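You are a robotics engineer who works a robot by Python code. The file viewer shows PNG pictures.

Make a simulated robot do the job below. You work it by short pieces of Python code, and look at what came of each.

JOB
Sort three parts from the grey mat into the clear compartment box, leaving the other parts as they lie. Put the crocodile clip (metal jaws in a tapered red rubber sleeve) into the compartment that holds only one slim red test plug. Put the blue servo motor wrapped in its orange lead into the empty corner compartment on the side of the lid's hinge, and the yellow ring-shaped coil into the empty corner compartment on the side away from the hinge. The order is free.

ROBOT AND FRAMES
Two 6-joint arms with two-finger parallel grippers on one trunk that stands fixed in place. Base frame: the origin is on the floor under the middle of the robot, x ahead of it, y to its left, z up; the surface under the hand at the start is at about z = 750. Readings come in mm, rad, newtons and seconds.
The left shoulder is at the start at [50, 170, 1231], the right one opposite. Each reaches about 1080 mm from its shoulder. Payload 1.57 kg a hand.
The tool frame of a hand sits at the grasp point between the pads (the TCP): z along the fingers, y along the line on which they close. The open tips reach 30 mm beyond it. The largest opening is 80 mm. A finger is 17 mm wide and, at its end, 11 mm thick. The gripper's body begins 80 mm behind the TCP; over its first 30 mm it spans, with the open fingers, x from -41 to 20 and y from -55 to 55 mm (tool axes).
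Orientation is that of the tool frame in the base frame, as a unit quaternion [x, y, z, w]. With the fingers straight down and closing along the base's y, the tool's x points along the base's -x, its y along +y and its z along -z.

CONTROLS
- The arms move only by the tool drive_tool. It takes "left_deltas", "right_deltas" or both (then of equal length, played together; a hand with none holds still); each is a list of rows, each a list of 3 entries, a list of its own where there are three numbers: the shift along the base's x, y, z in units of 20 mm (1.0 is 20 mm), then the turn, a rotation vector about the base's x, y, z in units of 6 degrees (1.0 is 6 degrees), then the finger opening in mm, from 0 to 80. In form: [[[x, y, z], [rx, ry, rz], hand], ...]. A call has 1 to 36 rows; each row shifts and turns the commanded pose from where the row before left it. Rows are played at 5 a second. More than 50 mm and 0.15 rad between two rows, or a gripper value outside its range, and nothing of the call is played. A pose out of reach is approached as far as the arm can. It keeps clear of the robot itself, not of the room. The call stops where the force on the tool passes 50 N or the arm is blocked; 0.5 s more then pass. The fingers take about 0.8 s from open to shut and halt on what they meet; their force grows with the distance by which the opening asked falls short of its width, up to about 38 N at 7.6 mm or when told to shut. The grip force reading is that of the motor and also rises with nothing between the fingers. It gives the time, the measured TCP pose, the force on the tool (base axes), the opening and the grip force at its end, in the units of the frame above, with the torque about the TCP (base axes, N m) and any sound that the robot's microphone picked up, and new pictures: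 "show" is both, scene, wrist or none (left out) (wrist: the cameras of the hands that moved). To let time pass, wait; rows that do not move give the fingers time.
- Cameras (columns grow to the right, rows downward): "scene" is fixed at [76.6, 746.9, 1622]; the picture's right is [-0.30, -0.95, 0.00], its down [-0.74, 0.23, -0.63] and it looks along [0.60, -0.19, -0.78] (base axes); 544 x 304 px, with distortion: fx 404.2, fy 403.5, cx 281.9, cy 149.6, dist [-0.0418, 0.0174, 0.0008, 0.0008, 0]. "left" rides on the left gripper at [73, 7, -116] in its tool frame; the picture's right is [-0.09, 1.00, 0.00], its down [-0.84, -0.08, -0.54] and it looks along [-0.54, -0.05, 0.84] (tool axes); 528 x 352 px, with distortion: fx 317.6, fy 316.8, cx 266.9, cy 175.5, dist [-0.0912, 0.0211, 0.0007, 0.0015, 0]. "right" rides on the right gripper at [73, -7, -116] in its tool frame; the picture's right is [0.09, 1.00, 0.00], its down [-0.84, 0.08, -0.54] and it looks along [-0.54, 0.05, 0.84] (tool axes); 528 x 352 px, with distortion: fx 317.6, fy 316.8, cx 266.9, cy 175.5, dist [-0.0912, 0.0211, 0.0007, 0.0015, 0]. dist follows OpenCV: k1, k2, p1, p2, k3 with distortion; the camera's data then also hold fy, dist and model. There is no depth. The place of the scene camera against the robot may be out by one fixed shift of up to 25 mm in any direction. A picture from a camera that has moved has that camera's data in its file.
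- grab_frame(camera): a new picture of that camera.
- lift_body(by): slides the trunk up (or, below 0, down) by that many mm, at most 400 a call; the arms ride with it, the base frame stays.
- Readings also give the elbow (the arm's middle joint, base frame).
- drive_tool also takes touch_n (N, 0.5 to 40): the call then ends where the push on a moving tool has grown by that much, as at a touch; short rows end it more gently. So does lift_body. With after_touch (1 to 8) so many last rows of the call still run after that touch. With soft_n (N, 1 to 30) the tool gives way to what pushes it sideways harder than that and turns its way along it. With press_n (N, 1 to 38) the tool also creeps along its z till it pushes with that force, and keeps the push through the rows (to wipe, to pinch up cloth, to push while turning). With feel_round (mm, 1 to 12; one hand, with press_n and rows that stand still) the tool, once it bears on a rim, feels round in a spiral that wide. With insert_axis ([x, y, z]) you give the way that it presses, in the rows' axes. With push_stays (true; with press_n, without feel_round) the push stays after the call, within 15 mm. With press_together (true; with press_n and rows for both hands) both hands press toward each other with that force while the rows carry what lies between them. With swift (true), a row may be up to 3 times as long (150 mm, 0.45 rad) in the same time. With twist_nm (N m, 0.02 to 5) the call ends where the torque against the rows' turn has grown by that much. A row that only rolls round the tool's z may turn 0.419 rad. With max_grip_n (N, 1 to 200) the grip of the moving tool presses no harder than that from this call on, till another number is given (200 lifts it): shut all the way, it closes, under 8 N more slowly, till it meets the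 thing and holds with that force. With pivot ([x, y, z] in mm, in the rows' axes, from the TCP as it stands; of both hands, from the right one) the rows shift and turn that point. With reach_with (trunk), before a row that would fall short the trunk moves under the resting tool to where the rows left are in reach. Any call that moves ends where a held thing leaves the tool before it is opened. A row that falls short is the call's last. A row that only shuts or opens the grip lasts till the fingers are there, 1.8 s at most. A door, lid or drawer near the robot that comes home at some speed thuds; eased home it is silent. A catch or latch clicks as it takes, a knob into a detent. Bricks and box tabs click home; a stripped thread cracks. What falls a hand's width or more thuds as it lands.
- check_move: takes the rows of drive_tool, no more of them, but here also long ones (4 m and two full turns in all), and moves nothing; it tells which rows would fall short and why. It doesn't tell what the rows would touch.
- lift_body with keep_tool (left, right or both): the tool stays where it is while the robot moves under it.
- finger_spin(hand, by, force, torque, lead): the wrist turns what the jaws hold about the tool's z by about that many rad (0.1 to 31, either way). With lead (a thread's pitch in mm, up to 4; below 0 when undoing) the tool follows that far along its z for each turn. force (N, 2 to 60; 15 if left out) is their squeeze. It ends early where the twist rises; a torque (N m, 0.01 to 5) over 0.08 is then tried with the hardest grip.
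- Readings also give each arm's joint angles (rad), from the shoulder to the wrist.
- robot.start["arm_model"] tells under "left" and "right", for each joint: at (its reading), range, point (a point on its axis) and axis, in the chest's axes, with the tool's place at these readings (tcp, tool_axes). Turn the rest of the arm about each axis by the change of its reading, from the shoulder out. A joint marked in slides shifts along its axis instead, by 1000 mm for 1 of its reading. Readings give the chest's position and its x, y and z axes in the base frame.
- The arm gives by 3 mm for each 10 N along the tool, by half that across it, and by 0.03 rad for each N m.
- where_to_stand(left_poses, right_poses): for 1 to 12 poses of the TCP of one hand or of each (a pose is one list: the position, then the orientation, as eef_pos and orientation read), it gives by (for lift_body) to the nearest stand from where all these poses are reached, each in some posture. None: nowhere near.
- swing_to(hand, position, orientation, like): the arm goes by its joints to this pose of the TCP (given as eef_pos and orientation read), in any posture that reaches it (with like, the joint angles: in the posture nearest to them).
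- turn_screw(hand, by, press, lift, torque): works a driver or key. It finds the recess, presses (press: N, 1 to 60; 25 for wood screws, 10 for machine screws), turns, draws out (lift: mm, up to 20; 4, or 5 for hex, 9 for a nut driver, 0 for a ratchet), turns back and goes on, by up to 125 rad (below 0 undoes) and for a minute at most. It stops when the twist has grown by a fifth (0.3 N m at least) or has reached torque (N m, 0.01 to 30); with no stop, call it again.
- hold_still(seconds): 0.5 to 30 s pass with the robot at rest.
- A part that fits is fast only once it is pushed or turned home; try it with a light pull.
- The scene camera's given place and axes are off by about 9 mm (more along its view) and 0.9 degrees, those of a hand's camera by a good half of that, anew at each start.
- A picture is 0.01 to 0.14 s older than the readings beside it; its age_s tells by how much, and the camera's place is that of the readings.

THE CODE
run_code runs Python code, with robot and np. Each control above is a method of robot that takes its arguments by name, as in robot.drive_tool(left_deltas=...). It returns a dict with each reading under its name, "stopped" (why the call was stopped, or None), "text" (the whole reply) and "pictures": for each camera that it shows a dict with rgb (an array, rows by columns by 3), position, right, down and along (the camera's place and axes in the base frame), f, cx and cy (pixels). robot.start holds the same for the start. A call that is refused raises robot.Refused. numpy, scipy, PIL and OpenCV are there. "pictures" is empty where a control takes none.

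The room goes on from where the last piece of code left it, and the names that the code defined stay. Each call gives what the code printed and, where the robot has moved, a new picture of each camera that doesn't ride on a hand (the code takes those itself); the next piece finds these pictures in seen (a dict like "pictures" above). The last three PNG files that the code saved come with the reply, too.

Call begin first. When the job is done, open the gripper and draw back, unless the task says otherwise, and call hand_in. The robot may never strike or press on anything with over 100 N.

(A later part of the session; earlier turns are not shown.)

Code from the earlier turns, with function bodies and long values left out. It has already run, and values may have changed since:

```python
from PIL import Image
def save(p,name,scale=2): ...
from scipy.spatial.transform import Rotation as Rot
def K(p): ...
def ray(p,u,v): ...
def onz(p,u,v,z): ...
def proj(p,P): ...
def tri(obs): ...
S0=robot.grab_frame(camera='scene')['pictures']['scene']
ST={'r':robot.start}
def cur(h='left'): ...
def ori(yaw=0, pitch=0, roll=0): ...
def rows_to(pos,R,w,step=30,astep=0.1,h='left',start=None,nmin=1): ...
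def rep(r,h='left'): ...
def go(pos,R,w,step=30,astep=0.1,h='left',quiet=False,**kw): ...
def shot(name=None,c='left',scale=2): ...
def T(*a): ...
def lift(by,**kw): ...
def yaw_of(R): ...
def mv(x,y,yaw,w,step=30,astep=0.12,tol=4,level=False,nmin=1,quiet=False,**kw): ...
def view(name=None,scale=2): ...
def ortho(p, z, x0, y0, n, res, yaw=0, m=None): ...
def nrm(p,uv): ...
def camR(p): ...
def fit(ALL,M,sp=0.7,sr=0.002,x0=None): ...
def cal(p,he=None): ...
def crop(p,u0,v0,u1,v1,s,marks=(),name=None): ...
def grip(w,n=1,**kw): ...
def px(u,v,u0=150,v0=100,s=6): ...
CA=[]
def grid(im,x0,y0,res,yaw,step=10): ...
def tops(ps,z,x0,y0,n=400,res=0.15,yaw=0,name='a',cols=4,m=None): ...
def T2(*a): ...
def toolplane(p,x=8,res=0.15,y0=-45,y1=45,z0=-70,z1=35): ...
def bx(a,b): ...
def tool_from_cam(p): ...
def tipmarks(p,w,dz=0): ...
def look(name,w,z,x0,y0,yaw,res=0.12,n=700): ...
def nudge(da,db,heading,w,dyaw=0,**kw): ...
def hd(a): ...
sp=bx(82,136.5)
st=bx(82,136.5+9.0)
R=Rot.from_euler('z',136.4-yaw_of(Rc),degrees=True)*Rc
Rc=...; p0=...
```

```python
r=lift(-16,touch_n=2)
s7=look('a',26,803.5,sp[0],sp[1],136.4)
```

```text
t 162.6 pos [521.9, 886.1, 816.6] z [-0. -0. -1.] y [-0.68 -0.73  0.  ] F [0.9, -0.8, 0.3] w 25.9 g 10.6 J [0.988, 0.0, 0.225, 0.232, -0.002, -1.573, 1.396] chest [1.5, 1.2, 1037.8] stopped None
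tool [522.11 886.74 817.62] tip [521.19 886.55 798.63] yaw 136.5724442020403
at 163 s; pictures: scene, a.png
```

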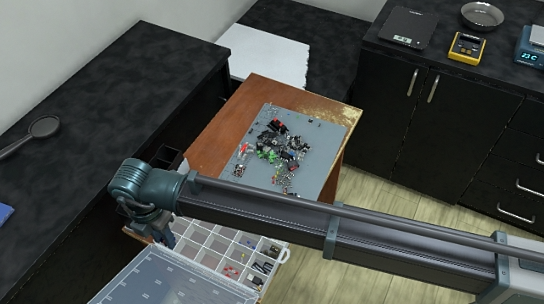

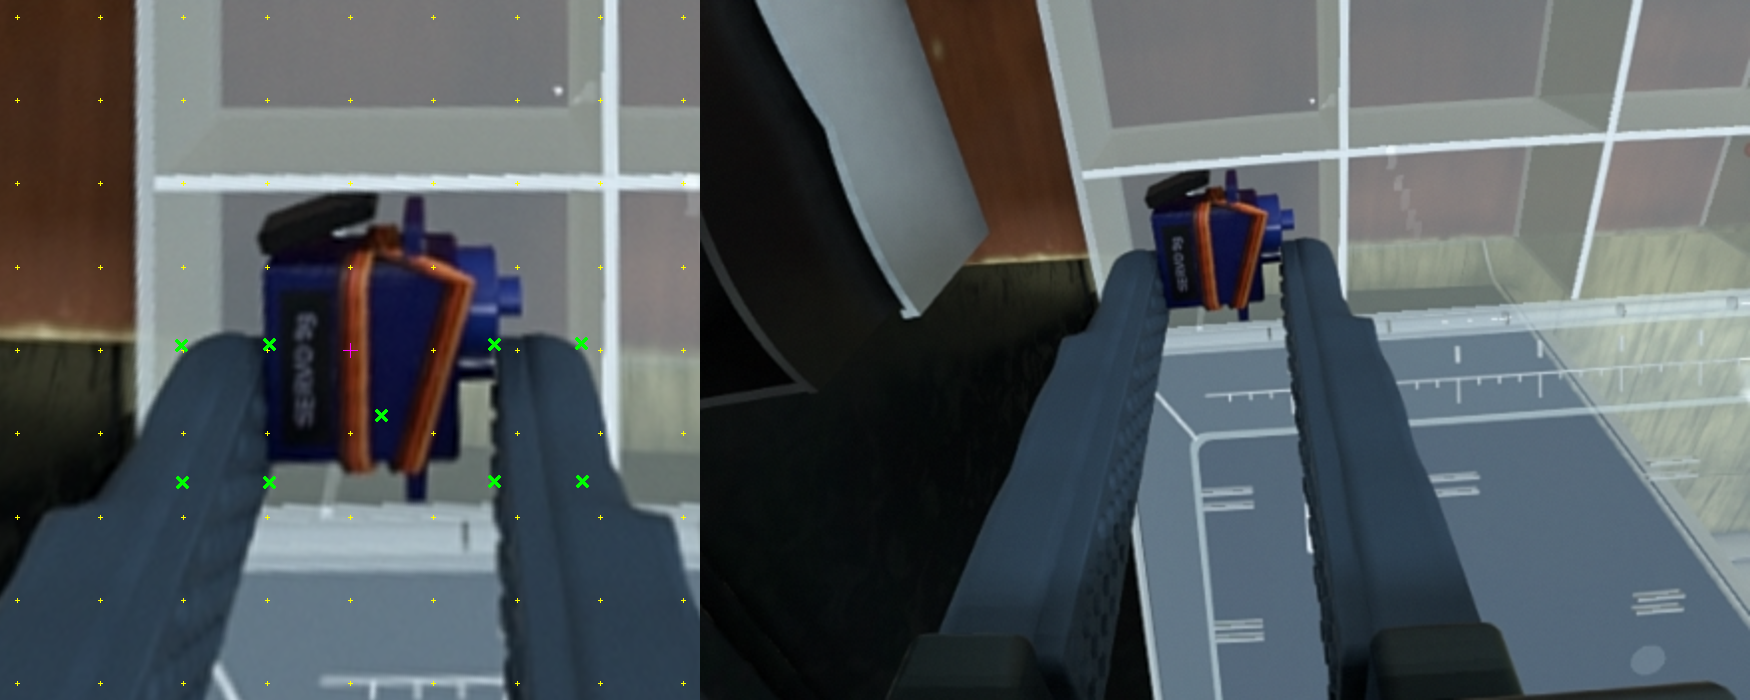

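```python
r=lift(-24,touch_n=2)
s8=look('a',26,803.5,sp[0],sp[1],136.4)
```

```text
t 164.8 pos [522.0, 887.7, 791.4] z [-0. -0. -1.] y [-0.68 -0.73  0.  ] F [-1.1, 0.1, -0.3] w 25.9 g 10.7 J [0.988, 0.0, 0.225, 0.232, -0.002, -1.573, 1.396] chest [0.1, 0.6, 1013.9] stopped None
tool [523.   887.45 791.9 ] tip [522.1  887.24 772.9 ] yaw 136.65556338187892
at 165 s; pictures: scene, a.png
```

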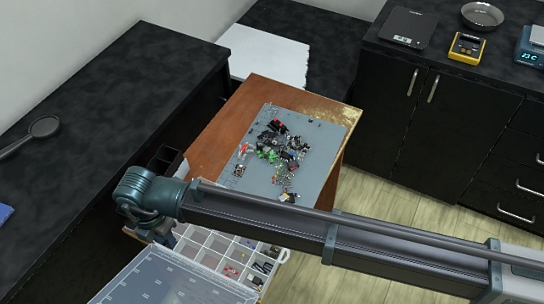

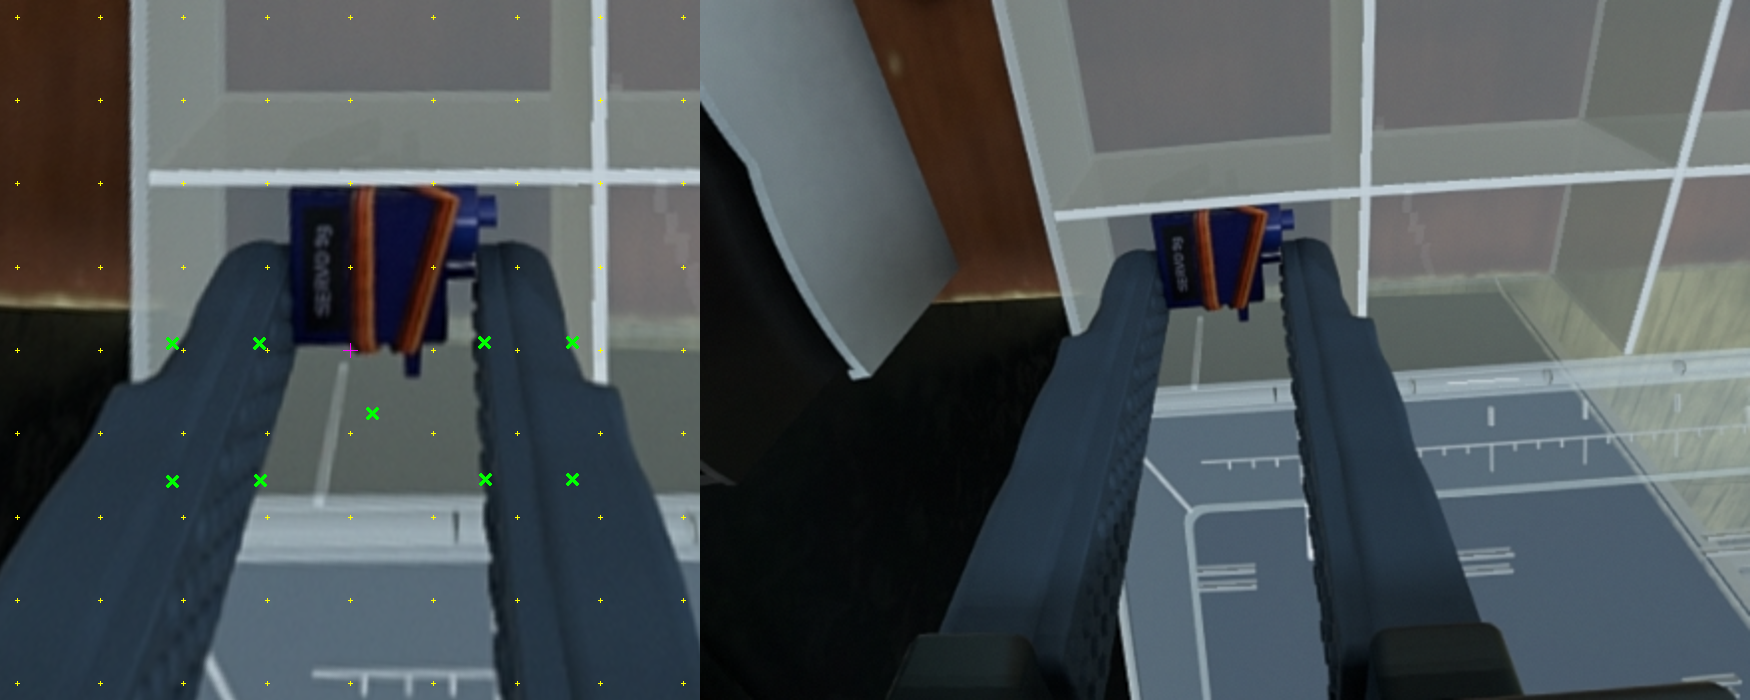

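```python
r=lift(-1.5,touch_n=2)
r=grip(29.4,5)
s9=look('a',29.4,778,sp[0],sp[1],136.4)
r=lift(20,touch_n=3)
s10=look('b',29.4,778,sp[0],sp[1],136.4)
```

```text
t 165.6 pos [522.8, 887.5, 789.8] z [-0. -0. -1.] y [-0.68 -0.73  0.  ] F [1.1, 0.4, -0.5] w 25.9 g 11.1 J [0.988, 0.0, 0.225, 0.232, -0.002, -1.573, 1.396] chest [1.9, 0.8, 1012.6] stopped None
t 166.7 pos [522.6, 887.3, 789.9] z [ 0.  0. -1.] y [-0.69 -0.73 -0.  ] F [-0.3, -0.4, 0.4] w 29.9 g 0.0 J [0.99, 0.0, 0.225, 0.232, 0.002, -1.567, 1.396] chest [1.9, 0.8, 1012.6] stopped None
tool [522.73 889.2  790.86] tip [521.95 889.08 771.86] yaw 136.68221879744397
t 168.7 pos [522.6, 886.8, 812.2] z [ 0.  0. -1.] y [-0.69 -0.73 -0.  ] F [-0.4, 0.0, -0.4] w 29.6 g 0.1 J [0.99, 0.0, 0.225, 0.232, 0.002, -1.567, 1.396] chest [1.3, 0.2, 1031.2] stopped None
tool [522.68 887.49 810.62] tip [521.9  887.34 791.61] yaw 136.73018506155407
at 169 s; pictures: scene, a.png, b.png
```

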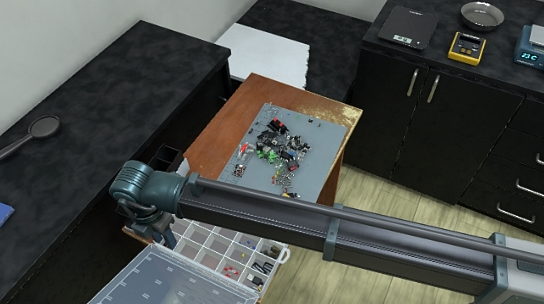

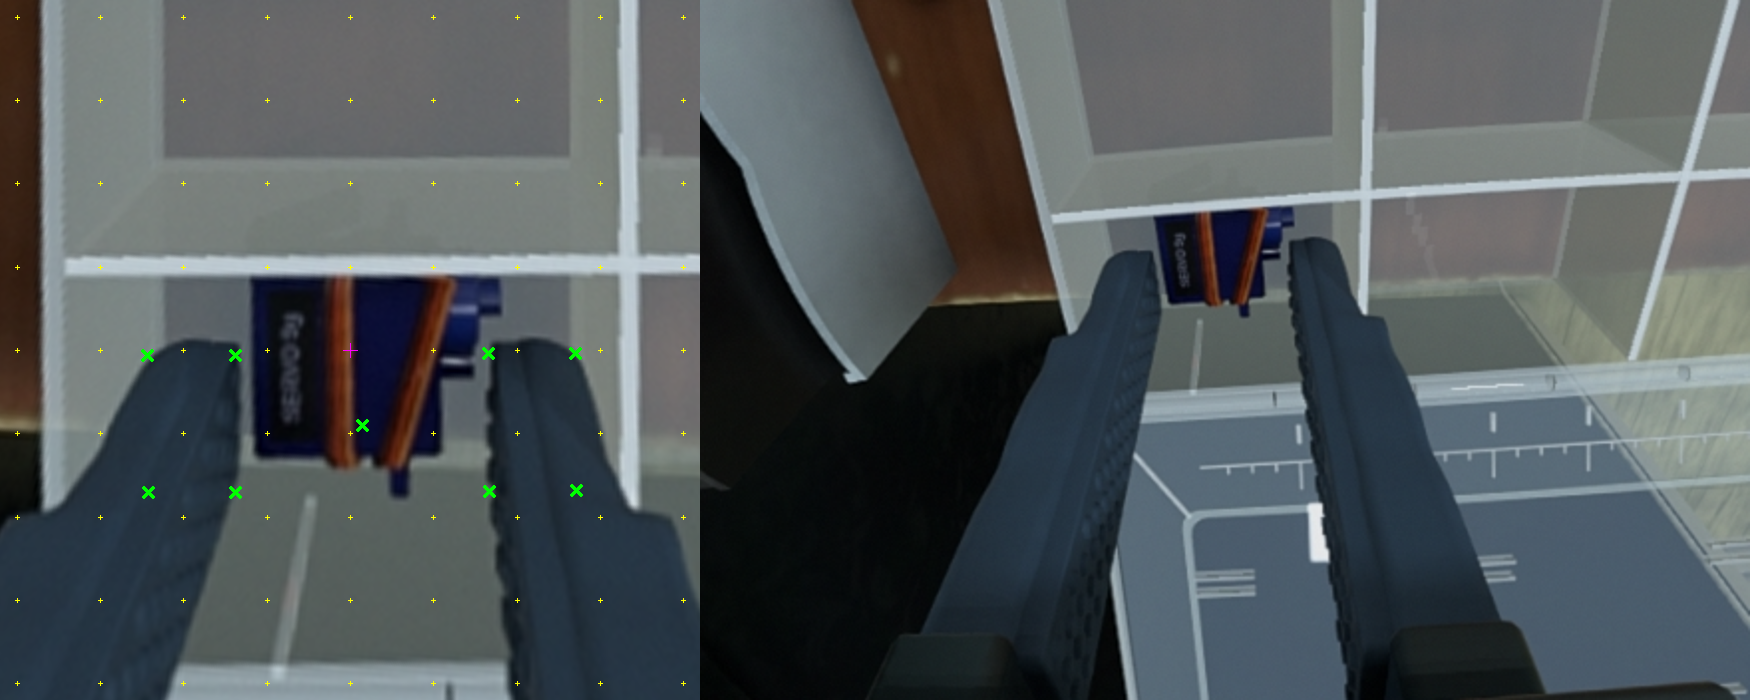

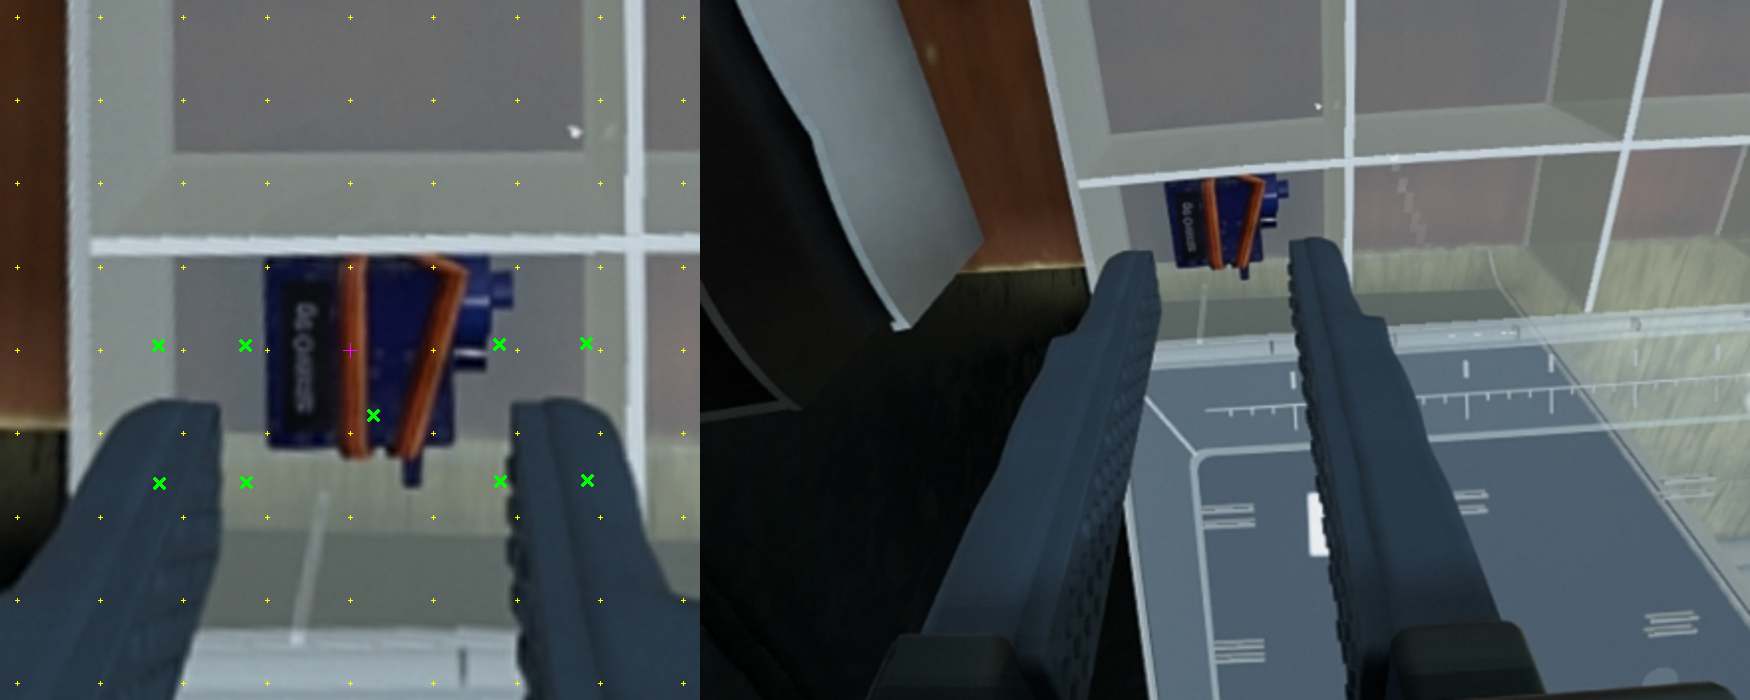

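```python
r=lift(25,touch_n=3)
lift(170)
def mv2(x,y,yaw,w):
    for i in range(8):
        p0,Rc=cur()
        if np.hypot(p0[0]-x,p0[1]-y)<6 and abs(yaw_of(Rc)-yaw)<2: break
        r=robot.drive_tool(left_deltas=rows_to([x,y,p0[2]],ori(yaw),w,30,0.12)); ST['r']=r
        if r['stopped']: print(r['text']); break
    rep(ST['r'])
mv2(570,780,45,80)
F1=view('a',3)
mv2(600,380,25,80)
F2=view()
im0=ortho(CA[1],765,700,540,800,0.55,45)[0]; im1=ortho(cal(F2),765,700,540,800,0.55,45)[0]
Image.fromarray(np.hstack([im0,im1])).save('b.png')
mv2(520,200,5,80)
Sx=robot.grab_frame(camera='scene')['pictures']['scene']
Image.fromarray(np.hstack([crop(S0,100,60,380,304,3),crop(Sx,100,60,380,304,3)])).save('c.png')
```

```text
t 170.9 pos [523.3, 887.6, 836.7] z [ 0.  0. -1.] y [-0.69 -0.73 -0.  ] F [-0.2, 0.2, 0.1] w 29.6 g 0.0 J [0.99, 0.0, 0.225, 0.232, 0.002, -1.567, 1.396] chest [0.4, 1.2, 1058.3] stopped None
t 173.4 pos [522.0, 887.3, 1006.0] z [ 0.  0. -1.] y [-0.69 -0.73 -0.  ] F [-0.2, 0.0, 0.9] w 29.6 g 0.0 J [0.99, 0.0, 0.225, 0.232, 0.002, -1.567, 1.396] chest [1.3, 1.5, 1227.2] stopped None
t 176.6 pos [570.6, 780.8, 1007.8] z [-0.01 -0.   -1.  ] y [-0.7   0.71  0.  ] F [-0.3, -0.8, -0.4] w 79.6 g 0.0 J [0.864, 0.0, 0.197, 0.204, -0.002, -1.573, -0.082] chest [1.3, 1.2, 1227.2] stopped None
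t 179.9 pos [598.1, 378.8, 1006.4] z [ 0. -0. -1.] y [-0.43  0.9  -0.  ] F [-0.7, 0.5, -0.2] w 79.6 g 0.1 J [0.367, 0.0, 0.089, 0.096, 0.005, -1.569, 0.077] chest [1.8, -1.0, 1228.8] stopped None
t 182.8 pos [522.4, 196.8, 1008.0] z [-0. -0. -1.] y [-0.09  1.   -0.  ] F [1.2, -0.7, -0.4] w 79.6 g 0.1 J [0.058, 0.0, 0.033, 0.038, 0.003, -1.573, 0.031] chest [1.7, -1.3, 1228.8] stopped None
at 183 s; pictures: scene, a.png, b.png, c.png
```

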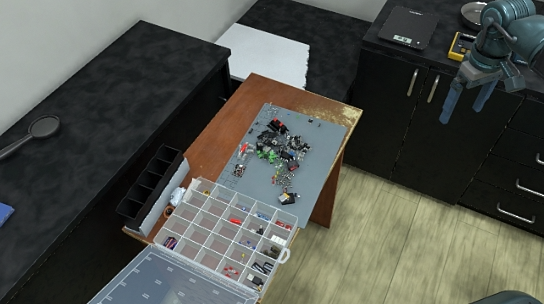

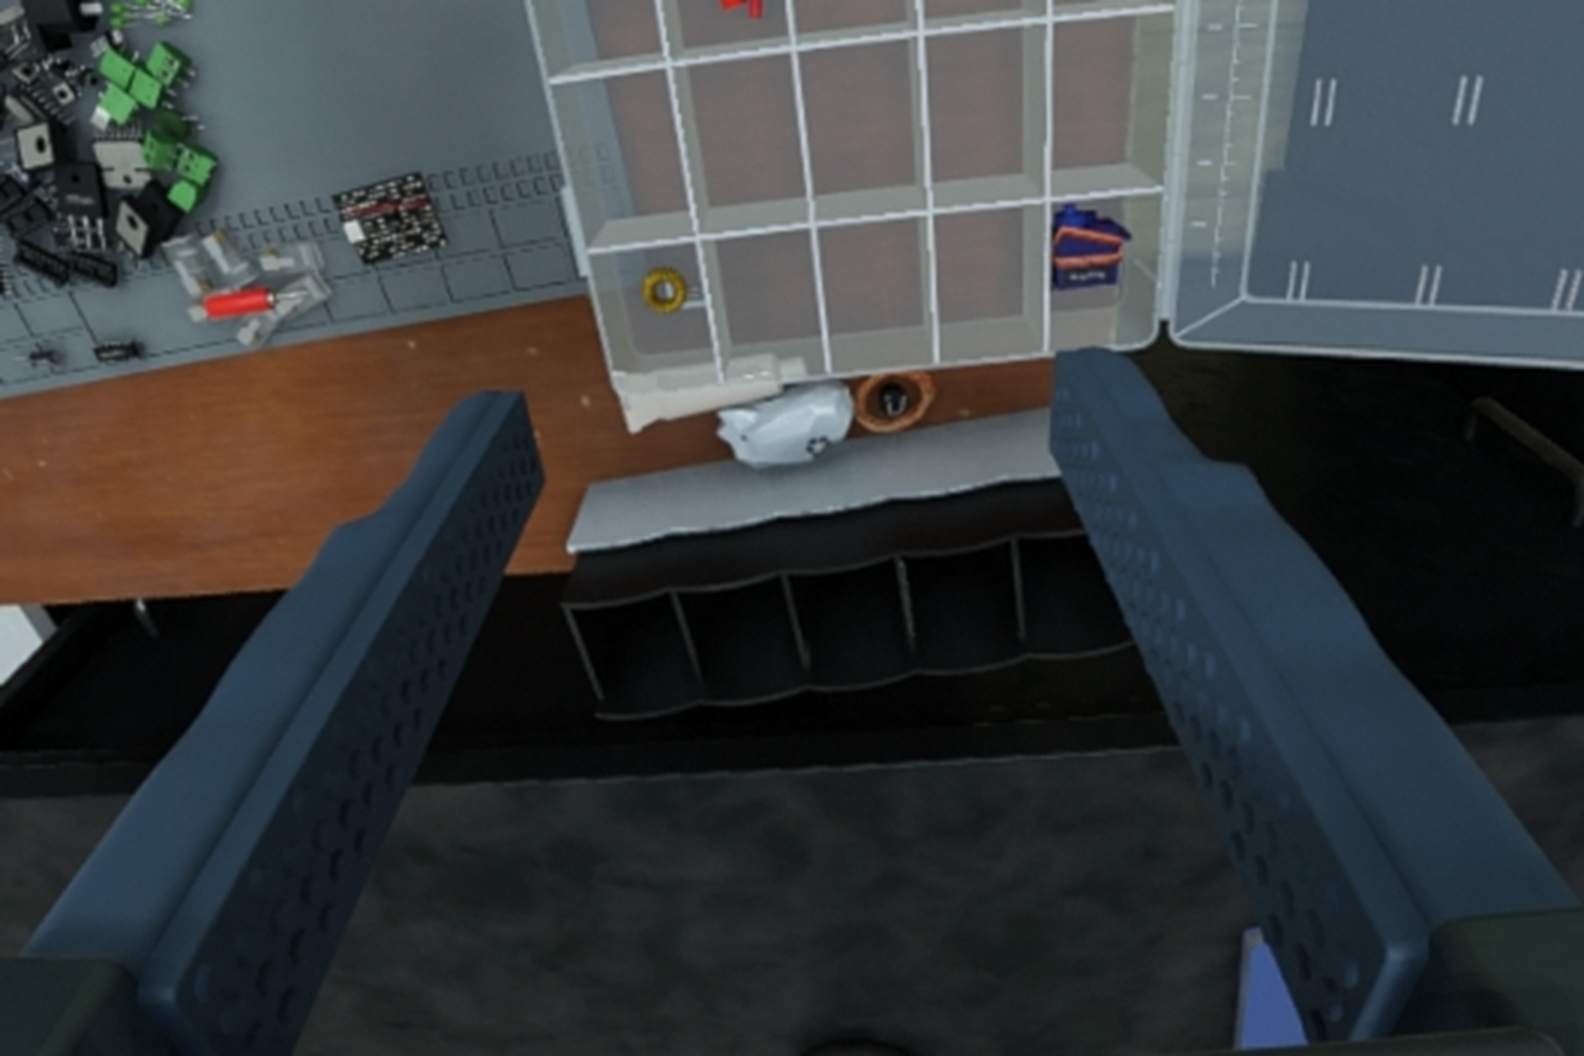

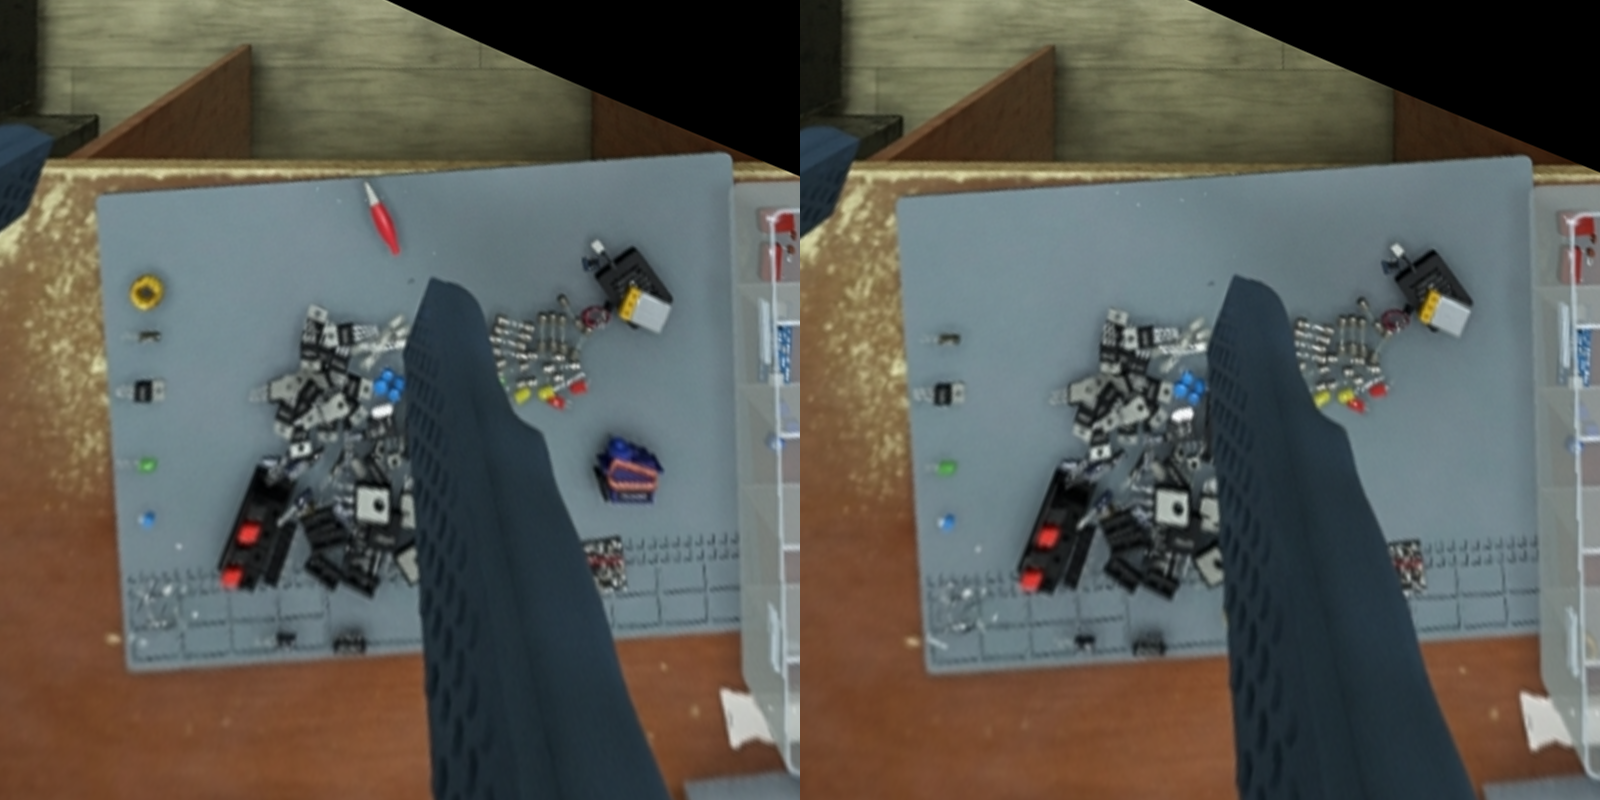

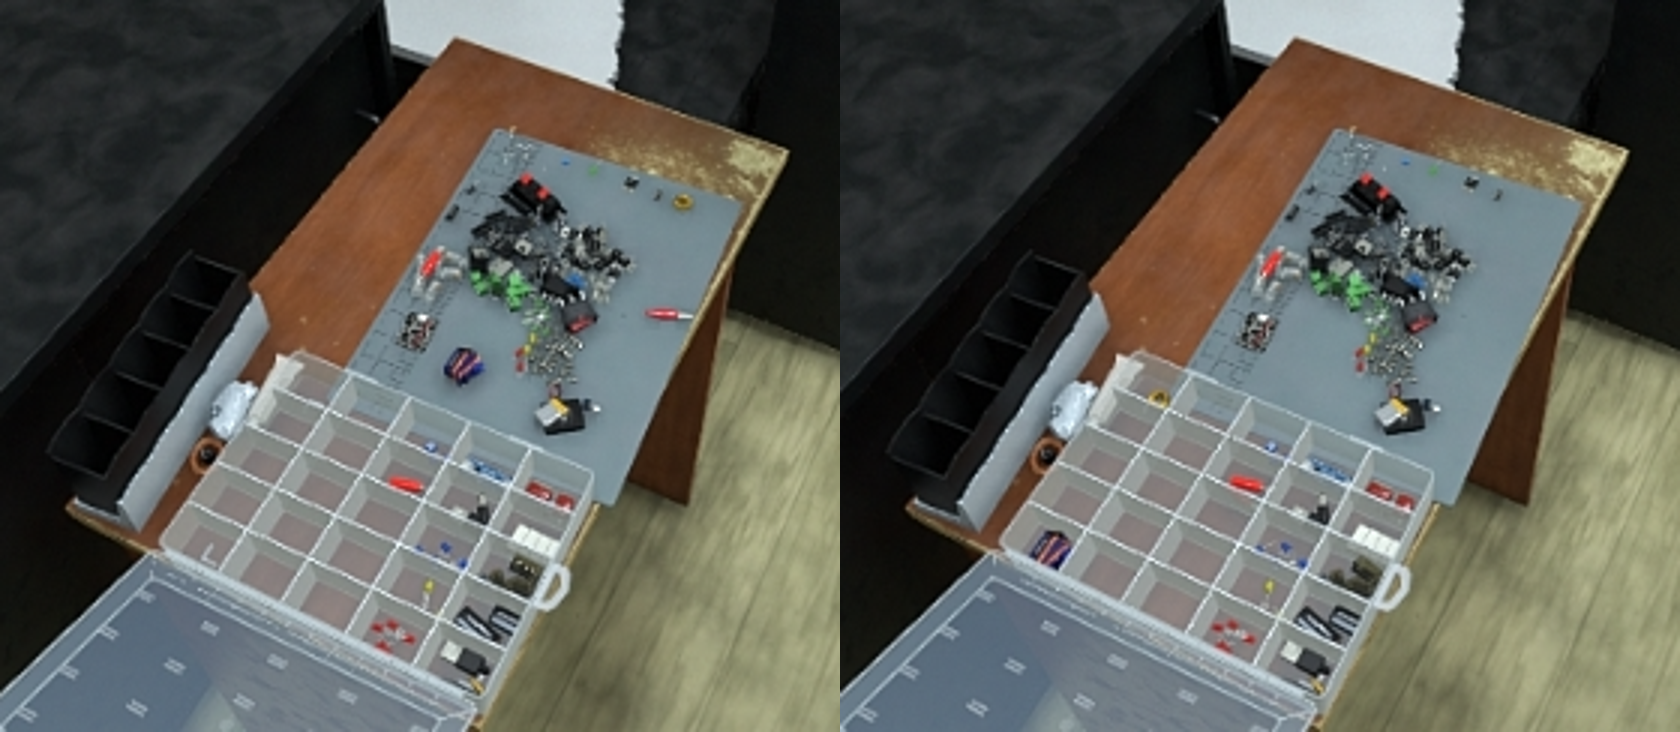

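Request:
hand_in()

```text
Handed in.
```

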